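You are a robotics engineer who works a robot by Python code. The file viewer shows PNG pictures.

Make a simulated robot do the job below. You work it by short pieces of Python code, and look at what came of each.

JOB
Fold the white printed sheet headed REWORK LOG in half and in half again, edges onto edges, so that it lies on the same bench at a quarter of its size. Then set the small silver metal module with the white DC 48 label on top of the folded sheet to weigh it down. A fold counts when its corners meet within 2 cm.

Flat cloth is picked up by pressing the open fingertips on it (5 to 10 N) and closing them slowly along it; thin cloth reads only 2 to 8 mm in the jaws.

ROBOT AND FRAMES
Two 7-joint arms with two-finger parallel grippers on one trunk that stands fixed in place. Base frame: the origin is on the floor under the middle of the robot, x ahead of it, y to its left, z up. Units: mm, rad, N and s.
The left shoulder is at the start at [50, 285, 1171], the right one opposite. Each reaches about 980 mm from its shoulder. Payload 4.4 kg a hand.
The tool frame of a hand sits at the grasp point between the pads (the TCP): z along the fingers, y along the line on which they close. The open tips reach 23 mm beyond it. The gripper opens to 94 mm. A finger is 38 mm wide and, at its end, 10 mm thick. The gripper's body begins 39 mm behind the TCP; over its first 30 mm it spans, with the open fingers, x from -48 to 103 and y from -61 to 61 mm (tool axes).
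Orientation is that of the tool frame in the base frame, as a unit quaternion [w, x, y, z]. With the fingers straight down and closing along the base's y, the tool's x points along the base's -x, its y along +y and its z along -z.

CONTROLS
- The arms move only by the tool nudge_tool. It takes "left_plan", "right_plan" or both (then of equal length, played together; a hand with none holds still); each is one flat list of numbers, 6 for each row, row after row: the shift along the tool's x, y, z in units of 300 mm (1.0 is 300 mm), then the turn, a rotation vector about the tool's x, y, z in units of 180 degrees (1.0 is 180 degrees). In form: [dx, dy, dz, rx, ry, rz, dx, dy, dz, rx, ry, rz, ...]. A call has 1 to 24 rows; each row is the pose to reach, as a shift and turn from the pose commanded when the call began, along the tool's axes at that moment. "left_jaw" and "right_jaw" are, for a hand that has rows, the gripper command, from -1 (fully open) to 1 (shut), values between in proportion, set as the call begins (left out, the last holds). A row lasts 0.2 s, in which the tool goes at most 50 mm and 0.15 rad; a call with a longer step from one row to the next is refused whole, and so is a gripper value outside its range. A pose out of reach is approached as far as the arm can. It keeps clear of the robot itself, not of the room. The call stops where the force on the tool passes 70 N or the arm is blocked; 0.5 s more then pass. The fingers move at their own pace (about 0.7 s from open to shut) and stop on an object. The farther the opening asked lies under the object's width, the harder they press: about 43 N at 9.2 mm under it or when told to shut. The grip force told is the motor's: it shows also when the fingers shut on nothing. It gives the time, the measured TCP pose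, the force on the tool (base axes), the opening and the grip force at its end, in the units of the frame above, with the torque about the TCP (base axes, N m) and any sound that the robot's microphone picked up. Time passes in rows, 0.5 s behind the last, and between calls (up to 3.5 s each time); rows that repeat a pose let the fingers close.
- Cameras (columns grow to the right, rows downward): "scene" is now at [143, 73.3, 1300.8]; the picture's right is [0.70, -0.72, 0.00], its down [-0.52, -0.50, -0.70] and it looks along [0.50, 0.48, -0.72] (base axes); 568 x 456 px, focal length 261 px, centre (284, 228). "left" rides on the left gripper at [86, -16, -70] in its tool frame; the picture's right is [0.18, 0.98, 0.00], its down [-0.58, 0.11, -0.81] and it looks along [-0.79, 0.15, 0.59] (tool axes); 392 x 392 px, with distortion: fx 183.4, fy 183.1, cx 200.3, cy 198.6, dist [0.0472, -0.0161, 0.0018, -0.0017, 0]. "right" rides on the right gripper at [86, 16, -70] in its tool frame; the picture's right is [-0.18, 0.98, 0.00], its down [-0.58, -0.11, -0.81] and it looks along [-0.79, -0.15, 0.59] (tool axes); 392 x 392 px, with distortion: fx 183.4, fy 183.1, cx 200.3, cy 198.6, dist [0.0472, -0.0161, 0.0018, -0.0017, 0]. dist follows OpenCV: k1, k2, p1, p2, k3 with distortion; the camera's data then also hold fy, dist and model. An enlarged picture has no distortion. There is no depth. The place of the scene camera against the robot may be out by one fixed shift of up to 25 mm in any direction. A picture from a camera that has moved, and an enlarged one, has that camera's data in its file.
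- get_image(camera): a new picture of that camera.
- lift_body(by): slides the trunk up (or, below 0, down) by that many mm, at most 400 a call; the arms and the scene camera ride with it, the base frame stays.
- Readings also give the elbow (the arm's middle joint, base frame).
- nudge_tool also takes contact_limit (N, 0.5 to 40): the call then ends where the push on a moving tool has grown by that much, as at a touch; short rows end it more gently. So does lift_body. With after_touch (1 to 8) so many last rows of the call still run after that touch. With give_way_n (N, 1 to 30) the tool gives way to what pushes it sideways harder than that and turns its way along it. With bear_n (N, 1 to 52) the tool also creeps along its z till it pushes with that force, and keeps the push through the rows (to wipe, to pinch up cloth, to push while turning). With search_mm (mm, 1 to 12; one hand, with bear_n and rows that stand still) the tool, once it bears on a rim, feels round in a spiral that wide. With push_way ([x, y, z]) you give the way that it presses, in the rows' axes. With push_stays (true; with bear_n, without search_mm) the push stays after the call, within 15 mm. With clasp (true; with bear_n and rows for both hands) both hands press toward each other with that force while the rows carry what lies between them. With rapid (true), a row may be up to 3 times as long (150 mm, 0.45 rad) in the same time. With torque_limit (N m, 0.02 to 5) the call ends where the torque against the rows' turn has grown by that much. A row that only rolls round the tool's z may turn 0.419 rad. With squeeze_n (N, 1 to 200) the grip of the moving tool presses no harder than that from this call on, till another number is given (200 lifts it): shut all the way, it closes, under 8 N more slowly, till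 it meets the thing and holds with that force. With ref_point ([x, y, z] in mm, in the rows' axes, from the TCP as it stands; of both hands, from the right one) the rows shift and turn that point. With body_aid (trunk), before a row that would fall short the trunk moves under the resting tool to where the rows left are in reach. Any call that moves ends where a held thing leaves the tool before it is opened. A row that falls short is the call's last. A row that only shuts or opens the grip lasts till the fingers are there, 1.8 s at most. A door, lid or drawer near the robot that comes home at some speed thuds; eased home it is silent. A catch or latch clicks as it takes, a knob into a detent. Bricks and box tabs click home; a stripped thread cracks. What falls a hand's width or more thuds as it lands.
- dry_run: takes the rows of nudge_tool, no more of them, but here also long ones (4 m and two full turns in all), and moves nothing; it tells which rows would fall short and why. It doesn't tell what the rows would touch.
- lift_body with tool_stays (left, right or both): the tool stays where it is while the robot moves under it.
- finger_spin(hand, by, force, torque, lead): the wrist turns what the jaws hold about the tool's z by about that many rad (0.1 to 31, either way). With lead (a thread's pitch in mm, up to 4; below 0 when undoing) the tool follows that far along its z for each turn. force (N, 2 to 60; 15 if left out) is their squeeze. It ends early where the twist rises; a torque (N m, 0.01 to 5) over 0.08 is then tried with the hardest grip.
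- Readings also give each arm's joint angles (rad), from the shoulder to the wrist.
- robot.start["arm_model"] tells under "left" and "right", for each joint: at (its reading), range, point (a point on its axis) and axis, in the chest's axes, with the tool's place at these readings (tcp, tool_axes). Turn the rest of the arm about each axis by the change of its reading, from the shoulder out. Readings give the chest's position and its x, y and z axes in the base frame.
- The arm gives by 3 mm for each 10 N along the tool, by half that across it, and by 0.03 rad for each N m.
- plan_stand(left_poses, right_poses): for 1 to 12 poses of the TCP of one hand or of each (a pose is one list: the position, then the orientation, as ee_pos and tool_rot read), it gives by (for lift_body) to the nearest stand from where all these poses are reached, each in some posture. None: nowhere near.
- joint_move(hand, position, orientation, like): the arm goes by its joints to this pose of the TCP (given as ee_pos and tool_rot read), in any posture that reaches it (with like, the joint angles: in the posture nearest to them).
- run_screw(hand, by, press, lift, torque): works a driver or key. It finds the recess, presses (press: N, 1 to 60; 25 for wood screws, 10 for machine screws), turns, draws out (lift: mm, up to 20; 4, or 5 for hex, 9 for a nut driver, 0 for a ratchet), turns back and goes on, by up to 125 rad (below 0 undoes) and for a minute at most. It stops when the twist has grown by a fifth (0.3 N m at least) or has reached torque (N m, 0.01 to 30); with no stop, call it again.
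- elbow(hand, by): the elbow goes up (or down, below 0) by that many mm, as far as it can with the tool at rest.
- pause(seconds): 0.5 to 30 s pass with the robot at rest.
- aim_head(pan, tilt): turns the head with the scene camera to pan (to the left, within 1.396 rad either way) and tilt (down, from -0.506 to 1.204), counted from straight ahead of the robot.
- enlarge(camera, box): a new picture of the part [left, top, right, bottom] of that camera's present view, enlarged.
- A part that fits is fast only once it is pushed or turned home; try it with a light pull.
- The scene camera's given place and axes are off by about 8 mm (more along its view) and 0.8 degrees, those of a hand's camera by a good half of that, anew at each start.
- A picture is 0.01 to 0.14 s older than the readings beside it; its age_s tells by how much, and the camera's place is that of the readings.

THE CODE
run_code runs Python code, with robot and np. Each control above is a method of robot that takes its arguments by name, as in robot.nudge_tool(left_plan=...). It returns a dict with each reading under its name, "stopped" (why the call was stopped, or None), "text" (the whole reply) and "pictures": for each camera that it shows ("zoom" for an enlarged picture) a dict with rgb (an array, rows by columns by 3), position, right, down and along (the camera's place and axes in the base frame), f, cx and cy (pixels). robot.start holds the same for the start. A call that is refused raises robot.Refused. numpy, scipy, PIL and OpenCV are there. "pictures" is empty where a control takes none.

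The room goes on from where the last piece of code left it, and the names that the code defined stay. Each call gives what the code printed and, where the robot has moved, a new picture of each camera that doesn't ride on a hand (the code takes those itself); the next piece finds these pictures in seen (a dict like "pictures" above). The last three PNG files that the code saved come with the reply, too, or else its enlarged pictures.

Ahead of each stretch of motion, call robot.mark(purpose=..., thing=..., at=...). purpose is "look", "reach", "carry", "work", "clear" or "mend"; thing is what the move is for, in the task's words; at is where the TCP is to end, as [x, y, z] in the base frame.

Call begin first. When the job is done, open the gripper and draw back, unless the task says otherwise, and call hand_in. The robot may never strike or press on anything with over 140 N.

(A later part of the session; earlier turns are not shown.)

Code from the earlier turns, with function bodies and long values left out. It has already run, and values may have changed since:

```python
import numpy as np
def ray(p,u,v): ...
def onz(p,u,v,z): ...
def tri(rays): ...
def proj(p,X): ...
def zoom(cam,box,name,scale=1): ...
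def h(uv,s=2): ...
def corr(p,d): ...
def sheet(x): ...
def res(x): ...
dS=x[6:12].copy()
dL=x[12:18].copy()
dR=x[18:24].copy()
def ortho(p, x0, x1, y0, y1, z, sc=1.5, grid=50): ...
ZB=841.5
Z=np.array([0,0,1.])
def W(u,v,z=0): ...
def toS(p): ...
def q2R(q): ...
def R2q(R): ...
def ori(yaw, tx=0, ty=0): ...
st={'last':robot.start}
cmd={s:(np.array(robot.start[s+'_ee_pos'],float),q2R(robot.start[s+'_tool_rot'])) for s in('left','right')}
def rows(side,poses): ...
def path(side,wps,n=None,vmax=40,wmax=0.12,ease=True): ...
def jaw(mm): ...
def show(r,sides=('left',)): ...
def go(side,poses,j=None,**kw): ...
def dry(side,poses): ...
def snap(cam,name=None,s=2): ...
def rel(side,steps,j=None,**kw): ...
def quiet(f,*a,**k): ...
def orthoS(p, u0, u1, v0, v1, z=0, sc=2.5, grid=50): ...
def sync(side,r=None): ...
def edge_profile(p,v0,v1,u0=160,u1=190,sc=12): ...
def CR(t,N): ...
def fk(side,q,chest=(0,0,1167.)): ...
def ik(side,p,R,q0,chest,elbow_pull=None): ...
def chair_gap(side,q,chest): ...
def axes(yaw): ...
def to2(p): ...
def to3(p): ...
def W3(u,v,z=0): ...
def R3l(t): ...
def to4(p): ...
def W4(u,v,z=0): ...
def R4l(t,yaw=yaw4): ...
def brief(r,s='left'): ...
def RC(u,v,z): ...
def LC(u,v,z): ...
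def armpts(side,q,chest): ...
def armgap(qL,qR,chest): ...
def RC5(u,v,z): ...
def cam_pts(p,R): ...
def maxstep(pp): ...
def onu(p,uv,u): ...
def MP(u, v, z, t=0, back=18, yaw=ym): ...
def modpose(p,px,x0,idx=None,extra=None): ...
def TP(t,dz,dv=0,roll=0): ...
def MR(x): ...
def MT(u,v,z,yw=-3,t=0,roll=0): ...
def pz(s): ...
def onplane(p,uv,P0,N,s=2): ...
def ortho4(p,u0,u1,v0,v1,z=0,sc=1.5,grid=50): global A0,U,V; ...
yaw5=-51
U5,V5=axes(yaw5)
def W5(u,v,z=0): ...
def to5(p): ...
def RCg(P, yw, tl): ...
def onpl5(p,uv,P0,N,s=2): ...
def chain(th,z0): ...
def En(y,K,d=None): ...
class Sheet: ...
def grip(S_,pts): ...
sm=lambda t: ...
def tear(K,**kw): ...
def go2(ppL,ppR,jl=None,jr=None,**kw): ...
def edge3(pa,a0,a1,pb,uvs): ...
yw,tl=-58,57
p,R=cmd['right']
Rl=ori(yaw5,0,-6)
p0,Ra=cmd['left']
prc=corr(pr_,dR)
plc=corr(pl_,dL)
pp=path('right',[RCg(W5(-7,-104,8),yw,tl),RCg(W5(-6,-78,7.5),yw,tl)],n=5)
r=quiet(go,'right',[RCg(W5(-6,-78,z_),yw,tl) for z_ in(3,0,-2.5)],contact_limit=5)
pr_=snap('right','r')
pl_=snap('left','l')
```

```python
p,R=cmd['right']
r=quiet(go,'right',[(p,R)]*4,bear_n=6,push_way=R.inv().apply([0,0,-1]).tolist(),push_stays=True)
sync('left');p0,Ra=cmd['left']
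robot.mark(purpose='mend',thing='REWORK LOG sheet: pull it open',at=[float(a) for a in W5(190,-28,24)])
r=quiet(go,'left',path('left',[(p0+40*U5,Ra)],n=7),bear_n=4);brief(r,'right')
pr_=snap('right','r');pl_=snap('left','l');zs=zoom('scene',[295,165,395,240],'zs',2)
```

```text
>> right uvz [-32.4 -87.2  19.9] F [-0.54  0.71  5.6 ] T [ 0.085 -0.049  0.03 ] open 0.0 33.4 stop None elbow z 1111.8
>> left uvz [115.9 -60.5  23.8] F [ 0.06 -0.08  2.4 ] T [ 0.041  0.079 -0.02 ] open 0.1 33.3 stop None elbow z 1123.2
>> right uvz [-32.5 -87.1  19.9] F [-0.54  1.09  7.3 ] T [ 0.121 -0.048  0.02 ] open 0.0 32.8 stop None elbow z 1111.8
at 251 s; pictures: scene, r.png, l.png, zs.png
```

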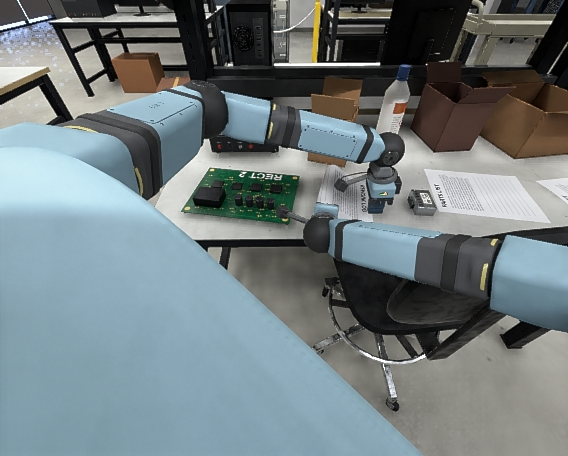

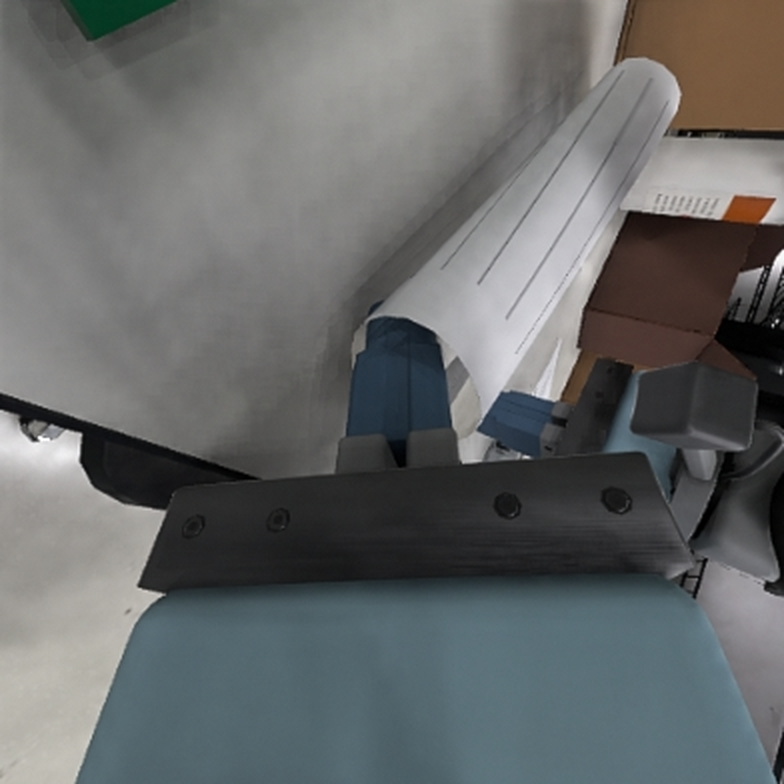

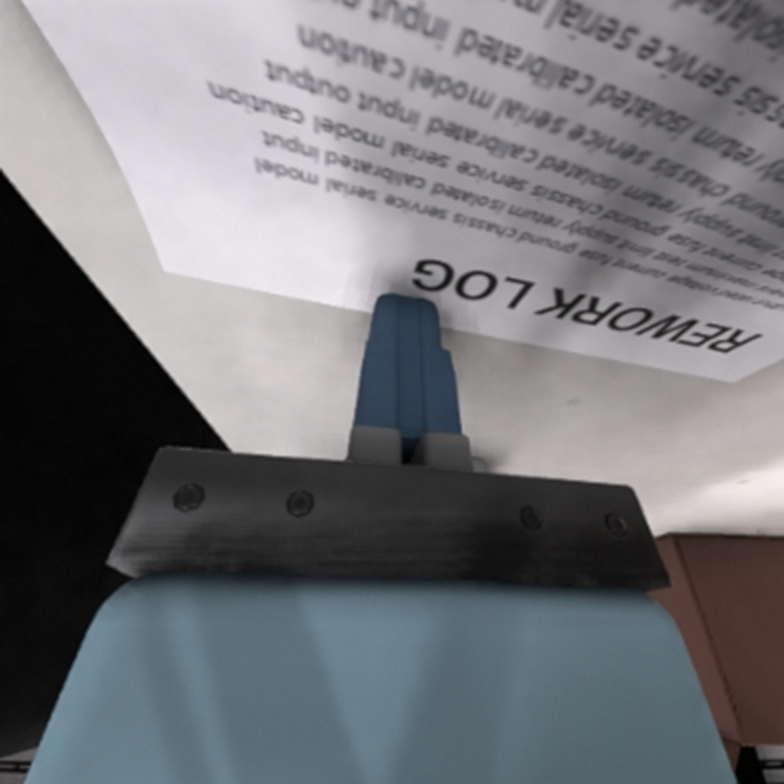

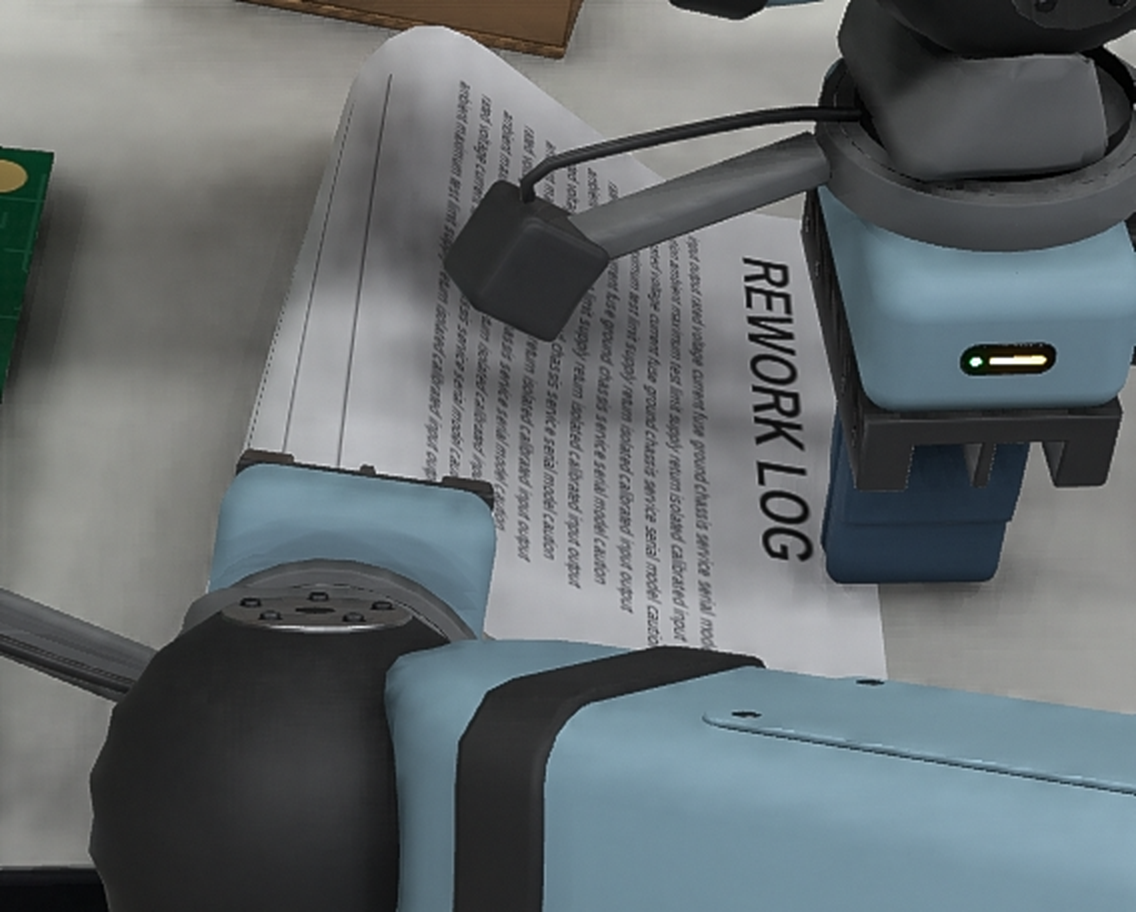

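```python
sync('right');p,R=cmd['right']
r=quiet(go,'right',path('right',[(p+11*Z+4*V5,R)],n=2,ease=False))
sync('left');p0,Ra=cmd['left']
r=quiet(go,'left',path('left',[(p0+74*U5-4*V5,Ra)],n=10),bear_n=5)
pr_=snap('right','r');pl_=snap('left','l');zs=zoom('scene',[285,150,445,250],'zs',2)
```

```text
>> right uvz [-30.8 -84.6  27.9] F [-0.14  0.02  0.6 ] T [ 0.024  0.018 -0.03 ] open 0.0 33.5 stop None elbow z 1118.6
>> left uvz [185.6 -82.5  23.4] F [-3.05  0.63  4.4 ] T [0.052 0.149 0.   ] open 0.1 33.0 stop None elbow z 1113.5
at 254 s; pictures: scene, r.png, l.png, zs.png
```

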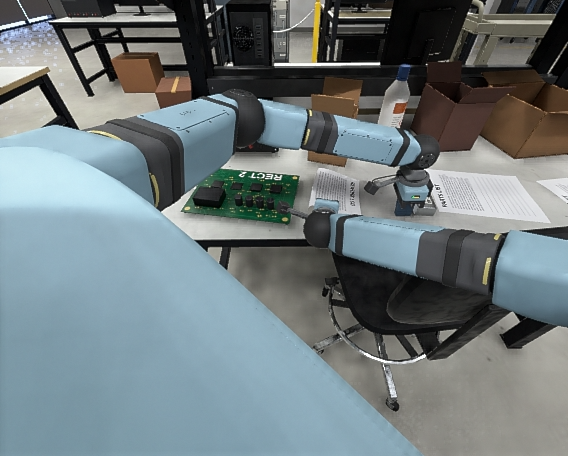

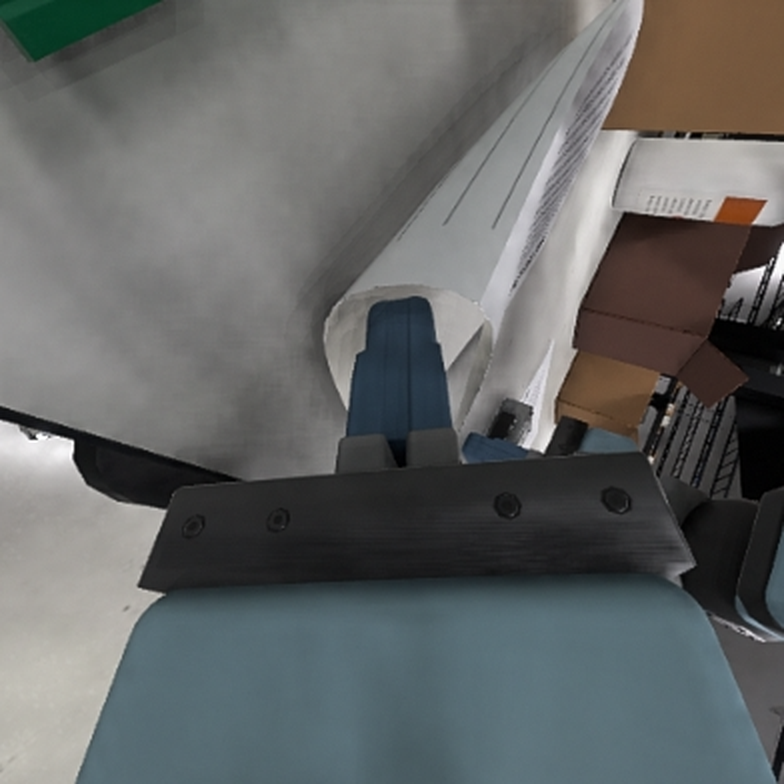

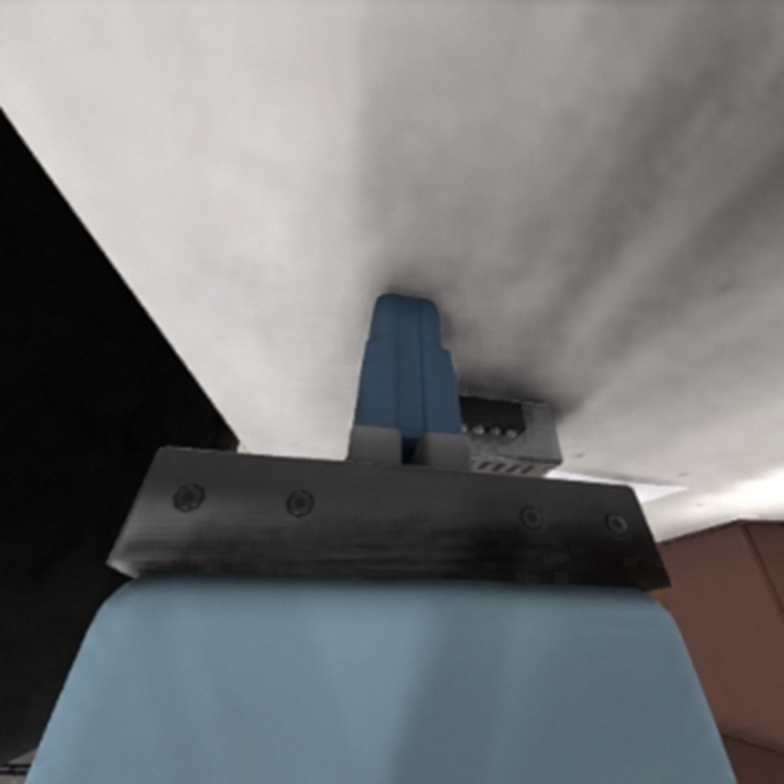

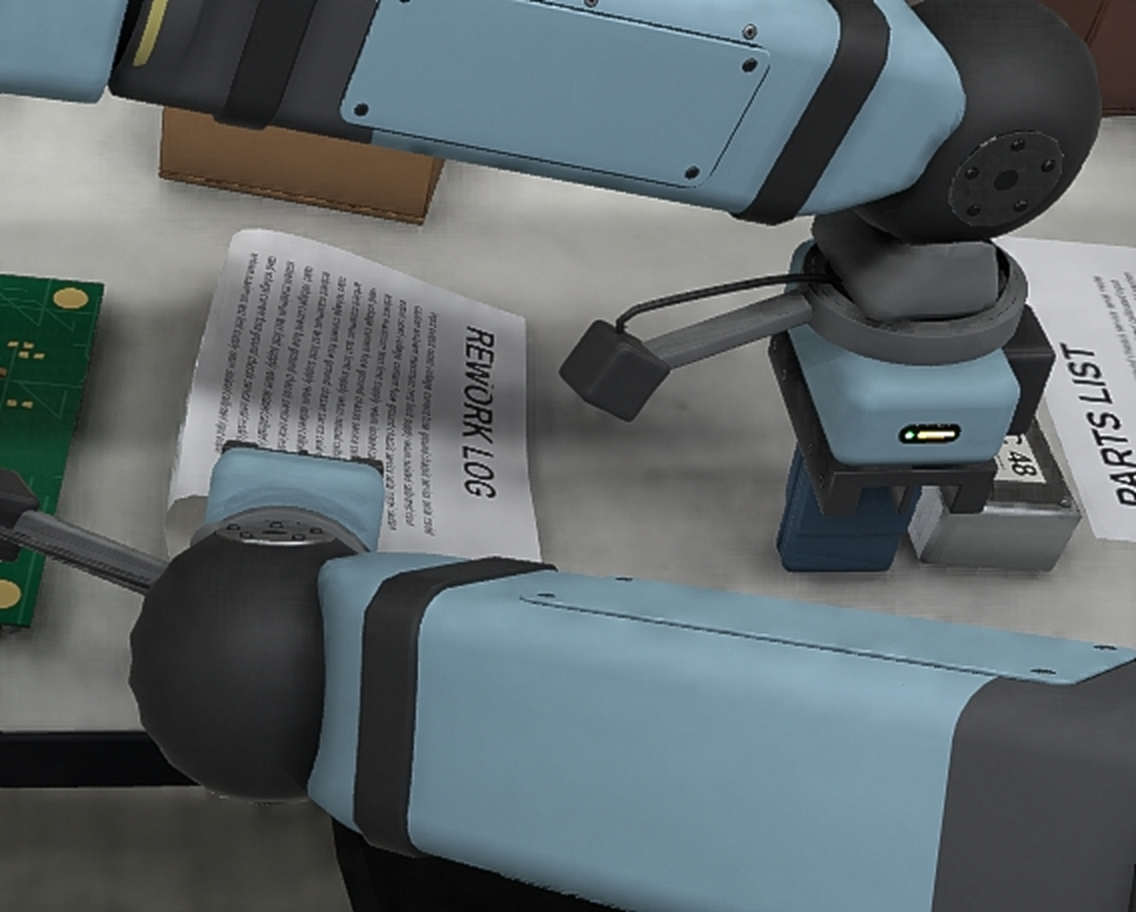

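```python
for K in(34,44):
    S_=tear(K,mu=.25);xs=S_.x.copy()
    for D in(60,80,100,115,130,150):
        S_.x=xs.copy();S_.v*=0;Wp,P0=grip(S_,[(120,-60),(120,-40)]);P1=P0.copy();P1[:,2]=0
        S_.run(.4,Wp,lambda t:P0+(P1-P0)*t);S_.run(D/60,Wp,lambda t:P1+[D*t,0,0]);S_.run(1,Wp,lambda t:P1+[D,0,0]);a=S_.prof()[:4];S_.run(1.2);print(K,D,a,'-> released',S_.prof()[::2])
sync('left');p0,Ra=cmd['left']
Rl=ori(yaw5,0,-6)
robot.mark(purpose='mend',thing='REWORK LOG sheet: reach its top end again',at=[float(a) for a in W5(92,-50,24)])
pp=path('left',[(W5(185,-36,55),Ra),(W5(145,-42,74),Rl),(W5(100,-48,66),Rl)],vmax=28)
r=quiet(go,'left',pp)
pr_=snap('right','r');pl_=snap('left','l');zs=zoom('scene',[295,165,395,240],'zs',2)
```

```text
34 60 [(-50, 0), (-83, 0), (-112, 16), (-103, 48)] -> released [(-50, 0), (-112, 16), (-71, 55), (-10, 26), (53, 0)]
34 80 [(-50, 0), (-83, 2), (-105, 27), (-84, 53)] -> released [(-50, 0), (-104, 28), (-51, 53), (10, 22), (74, 0)]
34 100 [(-49, 0), (-82, 8), (-91, 40), (-63, 57)] -> released [(-49, 0), (-90, 41), (-29, 50), (30, 16), (95, 0)]
34 115 [(-50, 0), (-80, 14), (-79, 47), (-47, 58)] -> released [(-105, 0), (-38, 0), (30, 0), (97, 0), (164, 0)]
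34 130 [(-148, 0), (-114, 0), (-80, 0), (-45, 0)] -> released [(-148, 0), (-80, 0), (-11, 0), (57, 0), (125, 0)]
34 150 [(-127, 0), (-93, 0), (-59, 0), (-25, 0)] -> released [(-127, 0), (-59, 0), (9, 0), (77, 0), (145, 0)]
44 60 [(-51, 0), (-84, 0), (-112, 17), (-103, 50)] -> released [(-51, 0), (-112, 19), (-73, 61), (-11, 34), (49, 0)]
44 80 [(-51, 0), (-84, 4), (-104, 30), (-83, 57)] -> released [(-51, 0), (-101, 34), (-47, 62), (14, 31), (75, 0)]
44 100 [(-51, 0), (-82, 11), (-90, 43), (-62, 62)] -> released [(-107, 0), (-39, 0), (29, 0), (97, 0), (165, 0)]
44 115 [(-54, 0), (-82, 18), (-78, 51), (-47, 64)] -> released [(-109, 0), (-41, 0), (27, 0), (95, 0), (163, 0)]
44 130 [(-149, 0), (-115, 0), (-81, 0), (-46, 0)] -> released [(-149, 0), (-81, 0), (-12, 0), (57, 0), (126, 0)]
44 150 [(-130, 0), (-95, 0), (-61, 0), (-27, 0)] -> released [(-130, 0), (-61, 0), (8, 0), (76, 0), (145, 0)]
>> left uvz [ 85.8 -73.2  62.6] F [-0.43  0.43  0.9 ] T [-0.054 -0.027  0.01 ] open 0.1 33.1 stop None elbow z 1138.1
at 256 s; pictures: scene, r.png, l.png, zs.png
```

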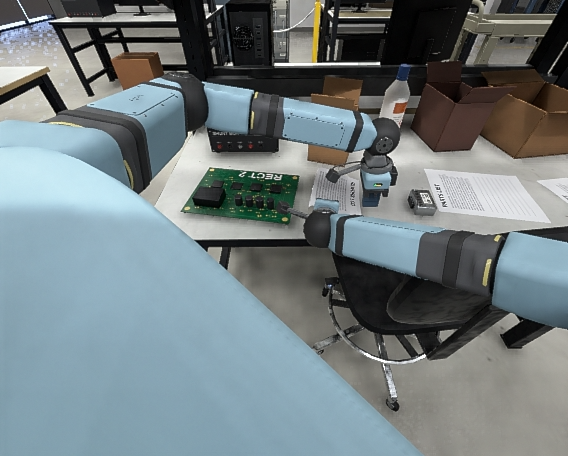

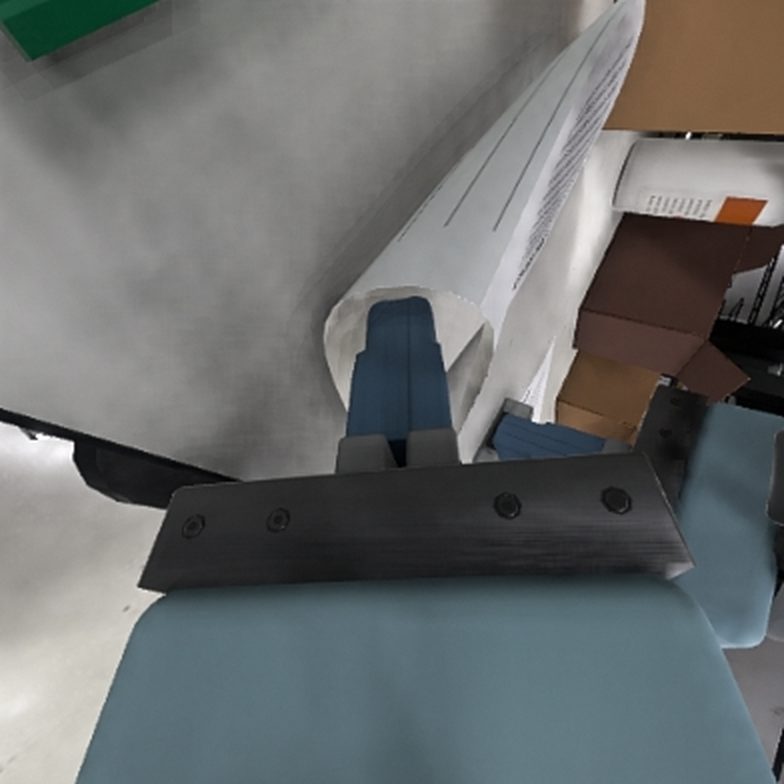

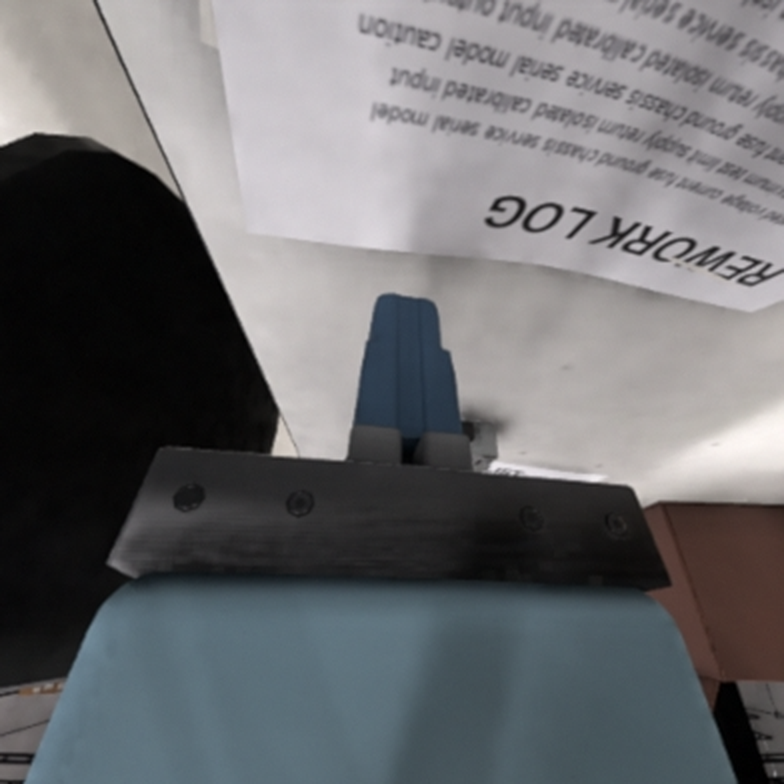

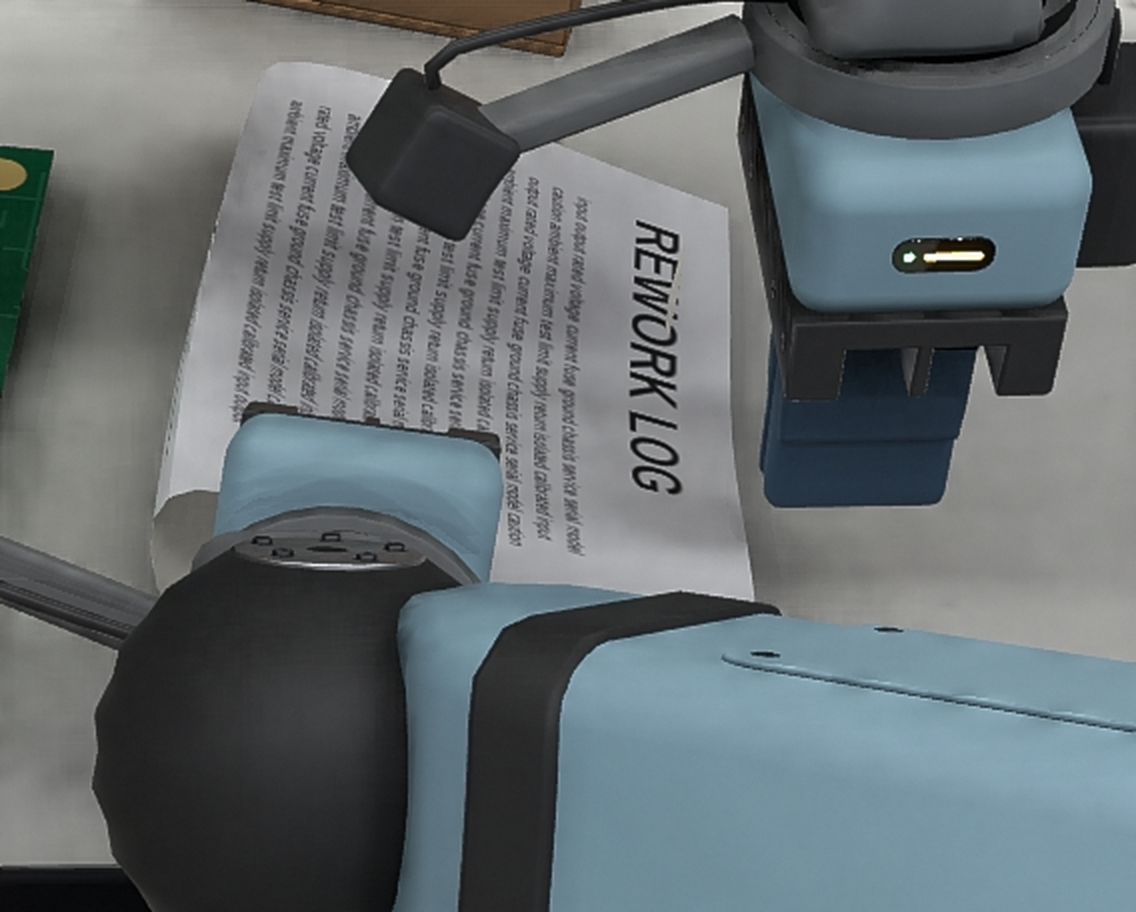

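```python
prc=corr(pr_,dR);plc=corr(pl_,dL);zsc=corr(zs,dS)
print('bottom corner',[to5(onz(plc,*h(uv),ZB+z_)).round(1) for uv in[(202,42),(199,0)] for z_ in(1,6)])
for nm,a_,b_ in[('far corner',(752,312),(728,209)),('G',(487,207),(681,493)),('l',(371,110),(585,556))]:
    X,e=tri([ray(plc,*h(a_)),ray(zsc,*h(b_))]);print(nm,to5(X).round(1),e)
for uv in[(248,233),(420,256),(540,266),(640,288),(752,312)]: print(uv,[to5(onz(plc,*h(uv),ZB+z_)).round()[:2] for z_ in(1,8,16)])
print('rim',[to5(onz(prc,*h(uv),ZB+z_)).round() for uv,z_ in[((345,412),1),((333,380),3)]],'tcp',to5(cmd['right'][0]).round(1))
r=st['last'];ch=np.array(r['chest position']);q=np.array(r['right_joint angles'])
for yw_,tl_ in((-58,57),(-64,57)):
    p,R=RCg(W5(33,-74,1),yw_,tl_);q2=ik('right',p,R,q,ch);print(yw_,chair_gap('right',q2,ch),q2.round(2))
```

```text
bottom corner [array([  57. , -106.5,    1. ]), array([  55.1, -104.7,    6. ]), array([  49.2, -105.2,    1. ]), array([  47.7, -103.4,    6. ])]
far corner [105.6 110.5   6.5] [1.3, 1.3]
G [ 75.6 -25.8  19.6] [2.6, 2.6]
l [ 50.2 -63.2  32.6] [0.3, 0.3]
(248, 233) [array([ 111., -105.]), array([ 105., -103.]), array([  99., -100.])]
(420, 256) [array([108., -39.]), array([102., -40.]), array([ 96., -42.])]
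(540, 266) [array([103.,  10.]), array([98.,  6.]), array([92.,  1.])]
(640, 288) [array([106.,  57.]), array([101.,  50.]), array([94., 43.])]
(752, 312) [array([109., 116.]), array([104., 106.]), array([97., 95.])]
rim [array([  15., -101.,    1.]), array([ -5., -98.,   3.])] tcp [ -8.9 -88.5  30.9]
-58 86.35441140018278 [ 1.39 -0.34 -2.02  1.19 -2.75  0.89  0.11]
-64 94.6438302808614 [ 1.37 -0.37 -2.01  1.16 -2.73  0.99  0.14]
at 256 s; pictures: none, as the robot has not moved
```

```python
Rl=ori(yaw5,0,-6)
r=quiet(go,'left',path('left',[(W5(91,-8,56),Rl),(W5(88,2,31),Rl)],vmax=16))
r=quiet(go,'left',[(W5(88,2,z_),Rl) for z_ in(27,24,22)],contact_limit=5)
r=quiet(go,'left',[cmd['left']]*3,bear_n=6,push_stays=True)
yw,tl=-65,57
pp=path('right',[RCg(W5(16,-72,8),-61,tl),RCg(W5(40,-76,6.5),yw,tl)],n=6)
print(robot.dry_run(right_plan=rows('right',pp))['text'])
robot.mark(purpose='mend',thing='REWORK LOG sheet: hold the lower end',at=[float(a) for a in RCg(W5(40,-76,1),yw,tl)[0]])
r=quiet(go,'right',pp);brief(r,'left');print(chair_gap('right',np.array(r['right_joint angles']),np.array(r['chest position'])))
pr_=snap('right','r');pl_=snap('left','l');zs=zoom('scene',[295,165,395,240],'zs',2)
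```

```text
>> left uvz [ 86.  -20.2  29.2] F [ 0.07  0.42 -0.4 ] T [ 0.006 -0.008  0.02 ] open 0.1 33.0 stop None elbow z 1124.2
>> left uvz [ 85.7 -20.8  25.4] F [-0.43 -0.43  2.4 ] T [0.007 0.042 0.01 ] open 0.1 33.6 stop stopped in row 3 (left hand): the force on the tool changed by as much as was asked; the commanded pose now lies on the row's line, as far along as the tool got elbow z 1123.9
>> left uvz [ 85.6 -20.9  25.3] F [0.33 0.2  4.2 ] T [0.024 0.104 0.01 ] open 0.1 33.4 stop None elbow z 1123.9
every row is in reach
>> right uvz [ 11.8 -97.4  23.1] F [-0.12  0.16  0.4 ] T [ 0.004 -0.022 -0.01 ] open 0.0 33.6 stop None elbow z 1110.7
>> left uvz [ 85.8 -20.9  25.3] F [-0.5   0.01  5.2 ] T [0.055 0.077 0.01 ] open 0.1 33.3 stop None elbow z 1123.9
93.65988329231241
at 262 s; pictures: scene, r.png, l.png, zs.png
```

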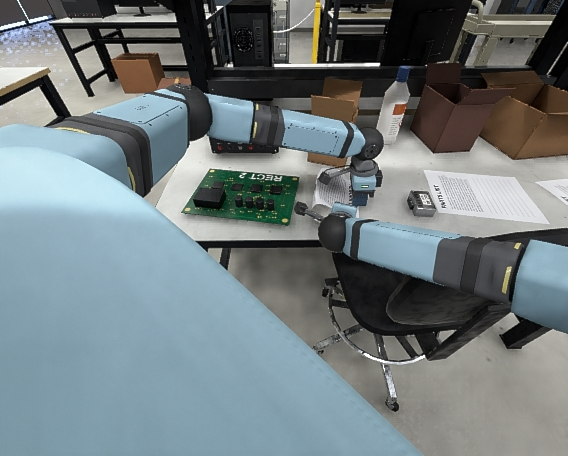

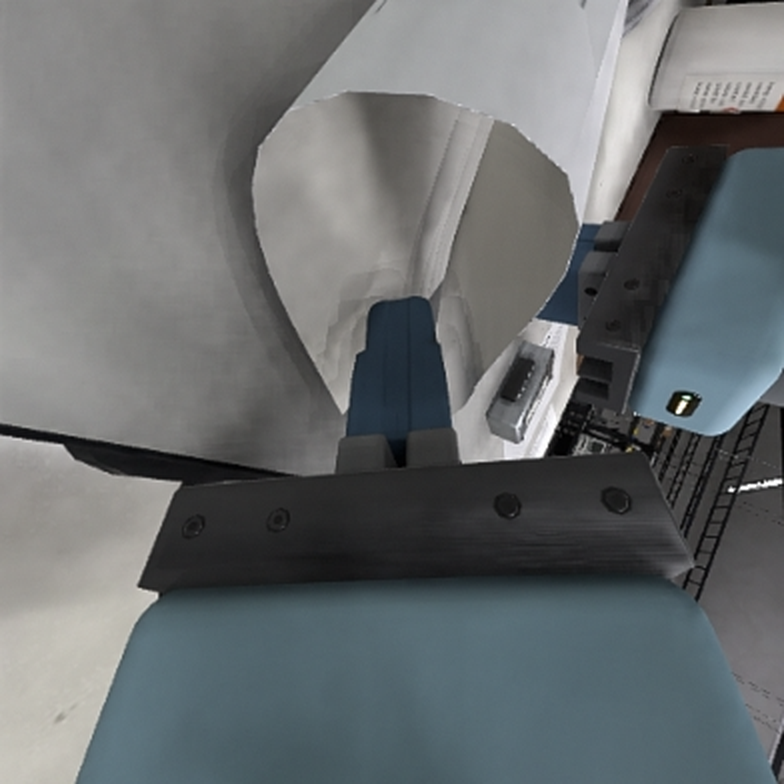

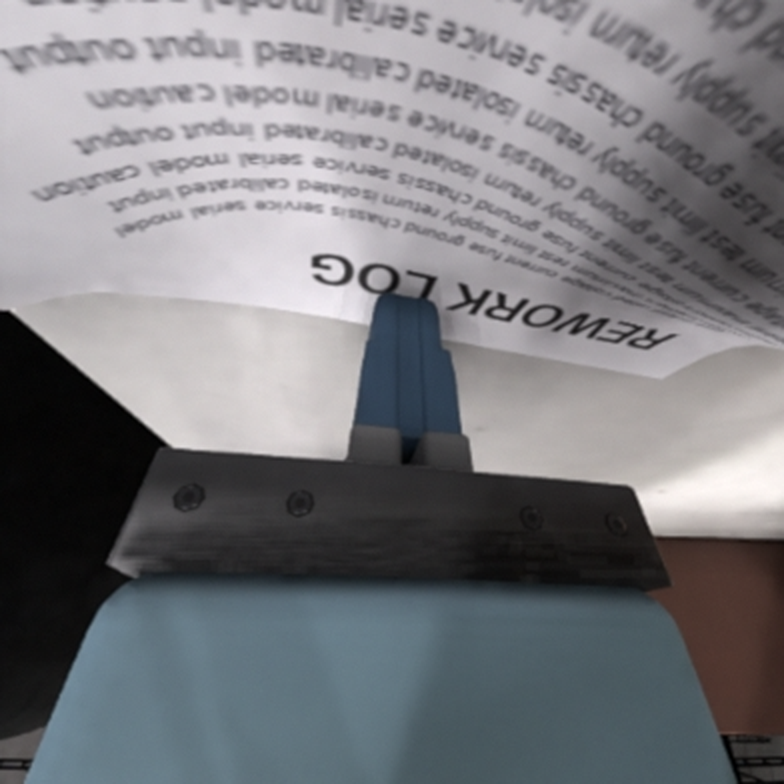

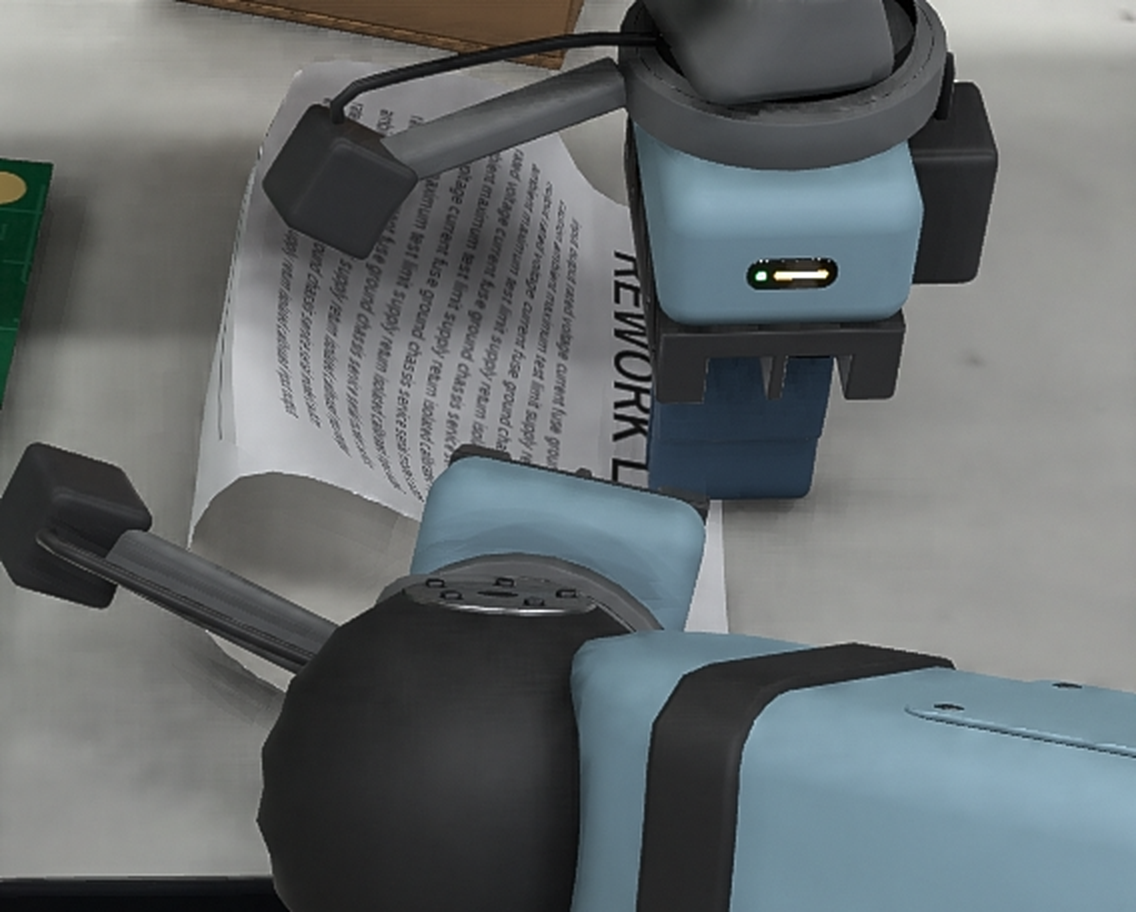

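```python
r=quiet(go,'right',[RCg(W5(40,-76,z_),yw,tl) for z_ in(2,-1,-3)],contact_limit=5)
p,R=cmd['right']
r=quiet(go,'right',[(p,R)]*4,bear_n=7,push_way=R.inv().apply([0,0,-1]).tolist(),push_stays=True)
sync('left');p0,Ra=cmd['left']
robot.mark(purpose='mend',thing='REWORK LOG sheet: pull it open',at=[float(a) for a in p0+110*U5])
r=quiet(go,'left',path('left',[(p0+110*U5,Ra)],n=14),bear_n=6,push_stays=True);brief(r,'right')
pr_=snap('right','r');pl_=snap('left','l');zs=zoom('scene',[285,150,445,250],'zs',2)
```

```text
>> right uvz [ 11.4 -96.2  21.6] F [ 0.5  -0.01  2.6 ] T [-0.029  0.04  -0.03 ] open 0.0 33.1 stop stopped in row 3 (right hand): the force on the tool changed by as much as was asked; the commanded pose now lies on the row's line, as far along as the tool got elbow z 1109.2
>> right uvz [ 11.6 -96.7  21.5] F [-0.59  0.6   4.54] T [ 0.074 -0.033  0.02 ] open 0.0 33.2 stop None elbow z 1109.2
>> left uvz [191.8 -48.3  23.8] F [-2.4  -0.26  3.5 ] T [0.008 0.142 0.03 ] open 0.1 33.3 stop None elbow z 1109.7
>> right uvz [ 11.9 -96.6  19.1] F [0.51 0.49 5.7 ] T [ 0.157 -0.046  0.02 ] open 0.0 33.0 stop None elbow z 1109.5
at 267 s; pictures: scene, r.png, l.png, zs.png
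```

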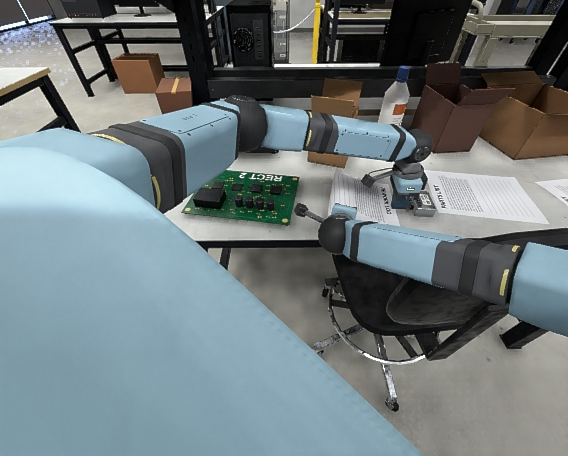

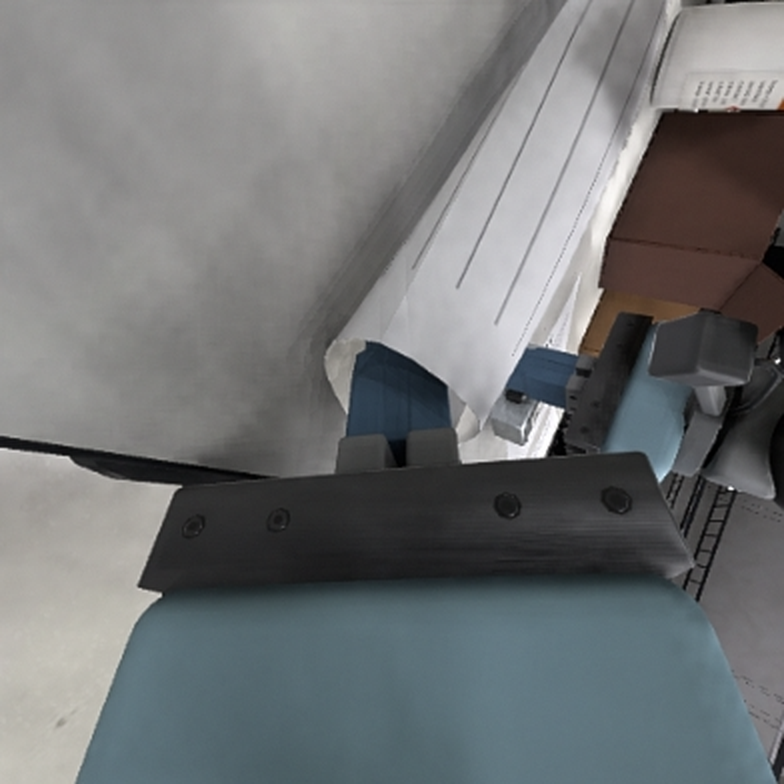

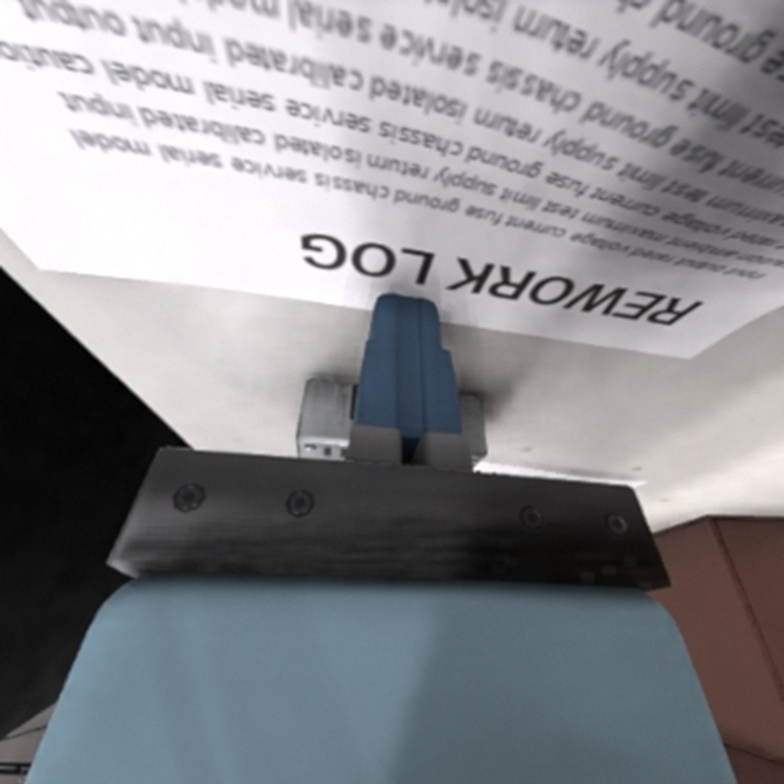

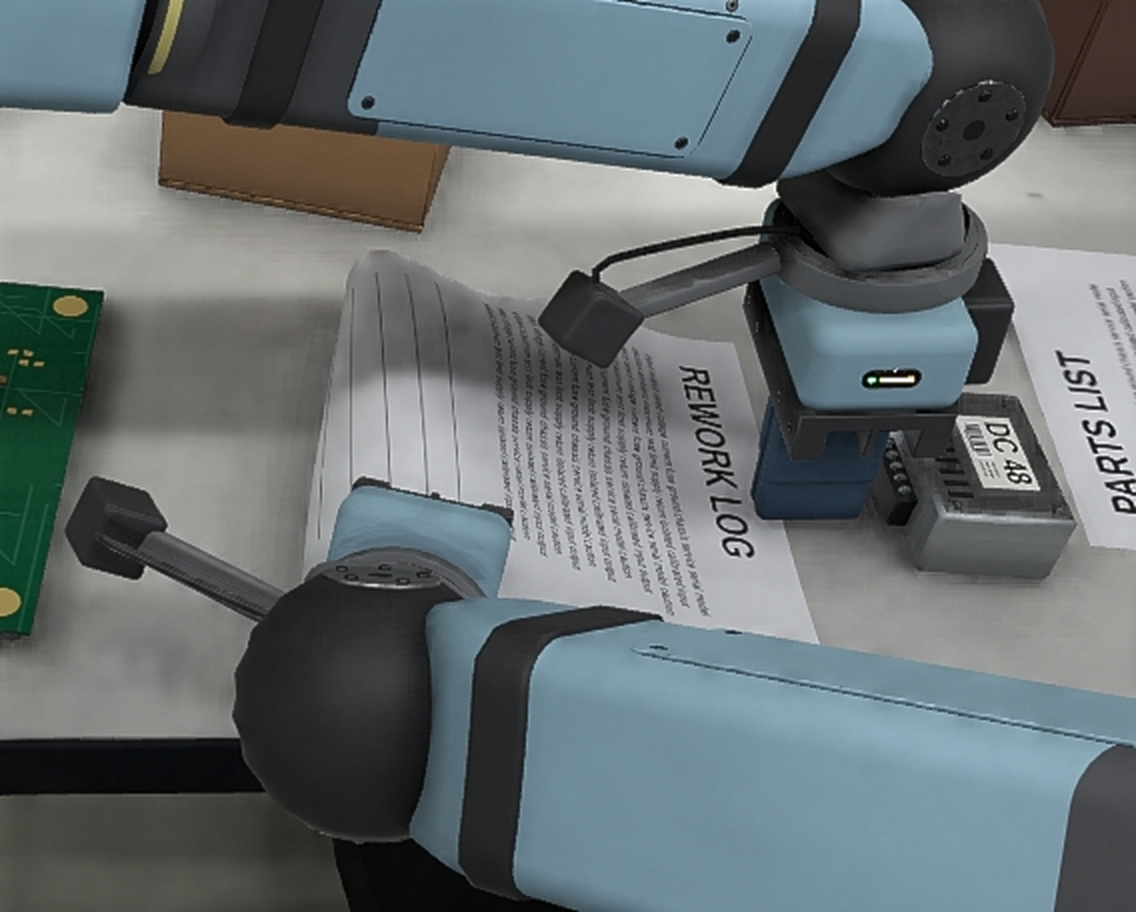

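```python
sync('right')
pp=path('right',[RCg(W5(37,-76,14),yw,tl),RCg(W5(10,-76,20),-63,tl),RCg(W5(-14,-78,20),-60,tl)],vmax=12)
print(len(pp),robot.dry_run(right_plan=rows('right',pp))['text'])
robot.mark(purpose='mend',thing='REWORK LOG sheet: flip its curled end out',at=[float(a) for a in pp[-1][0]])
r=quiet(go,'right',pp);brief(r,'left')
pr_=snap('right','r');pl_=snap('left','l');zs=zoom('scene',[285,150,445,250],'zs',2)
```

```text
8 every row is in reach
>> right uvz [-39.  -85.3  37.7] F [-1.5   0.02  0.4 ] T [ 0.029 -0.04   0.02 ] open 0.0 32.6 stop None elbow z 1107.4
>> left uvz [193.5 -49.6  24.6] F [-0.41 -0.79  5.4 ] T [-0.021  0.096  0.04 ] open 0.1 33.5 stop None elbow z 1109.7
at 269 s; pictures: scene, r.png, l.png, zs.png
```

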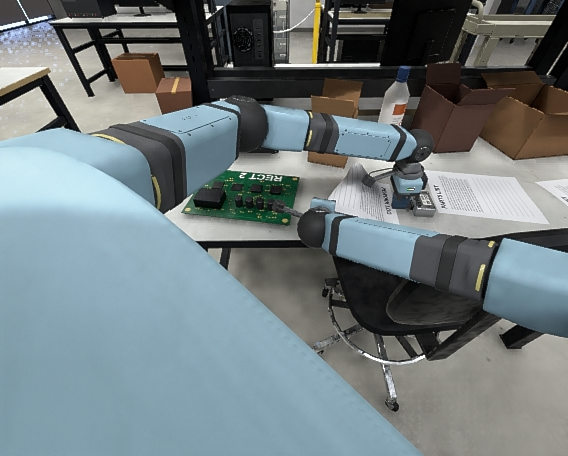

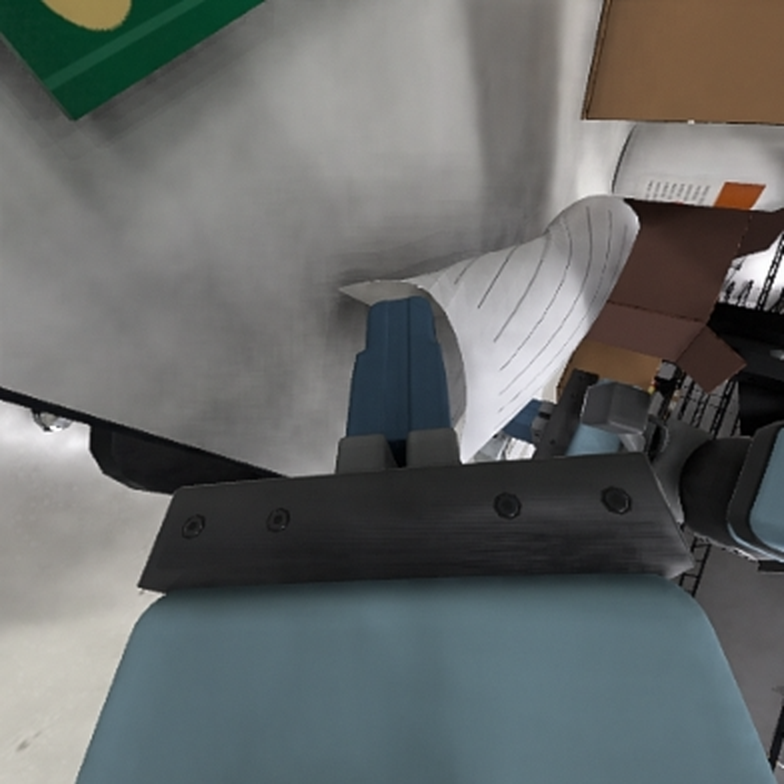

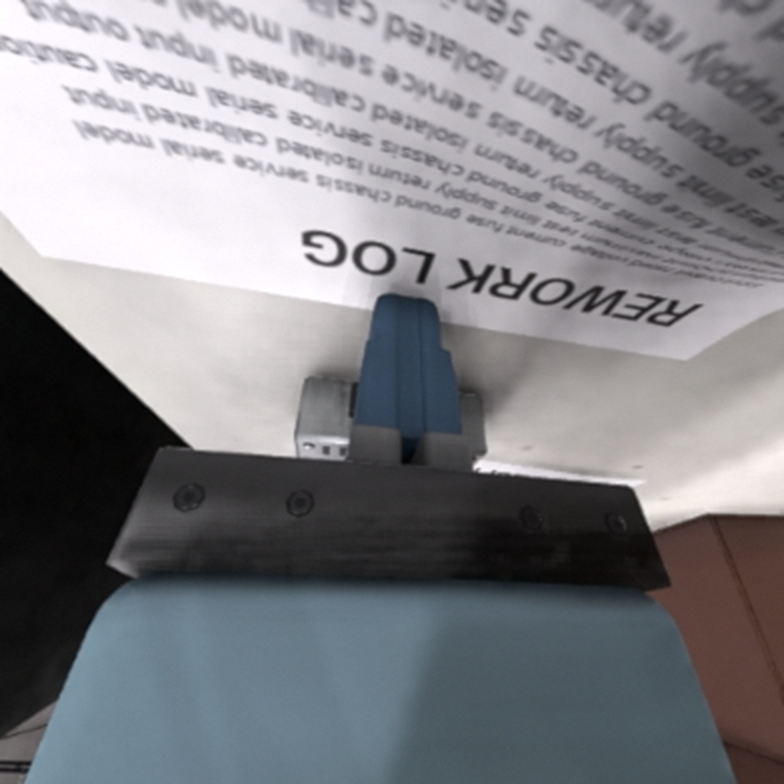

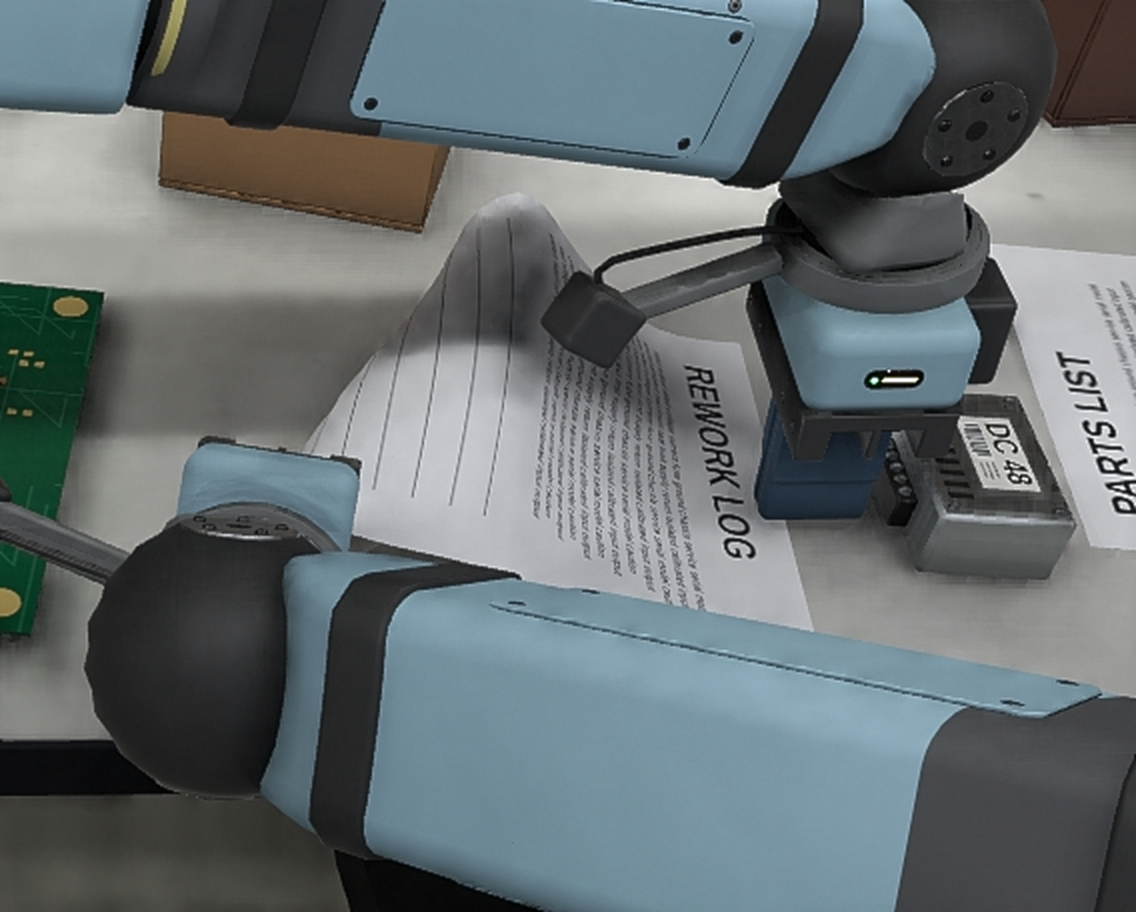

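```python
prc=corr(pr_,dR);zsc=corr(zs,dS)
zr=zoom('right',[160,85,340,265],'zr',3);zrc=corr(zr,dR);zs=zoom('scene',[320,160,410,230],'zs',2);zsc=corr(zs,dS)
print('corner',to5(onz(prc,*h((338,289)),ZB+1)).round(),'end edge',[to5(onz(prc,*h(uv),ZB+1)).round() for uv in[(380,281),(420,277),(480,255),(540,236)]])
for K in(45,48,51,54):
    S_=tear(K,mu=.25);S_.run(2);print(K,S_.prof())
```

```text
corner [-26. -76.   1.] end edge [array([-12., -57.,   1.]), array([  8., -35.,   1.]), array([44., 19.,  1.]), array([109., 113.,   1.])]
45 [(-51, 0), (-84, 0), (-117, 2), (-142, 24), (-129, 54), (-95, 59), (-64, 46), (-36, 26), (-9, 5)]
48 [(-51, 0), (-84, 0), (-117, 2), (-141, 25), (-128, 56), (-95, 61), (-63, 48), (-35, 29), (-8, 8)]
51 [(-51, 0), (-84, 0), (-117, 2), (-141, 25), (-129, 56), (-96, 63), (-64, 51), (-36, 32), (-9, 11)]
54 [(-54, 0), (-87, 0), (-120, 0), (-154, 0), (-187, 0), (-220, 0), (-253, 0), (-286, 0), (-319, 0)]
at 269 s; pictures: zr.png, zs.png
```

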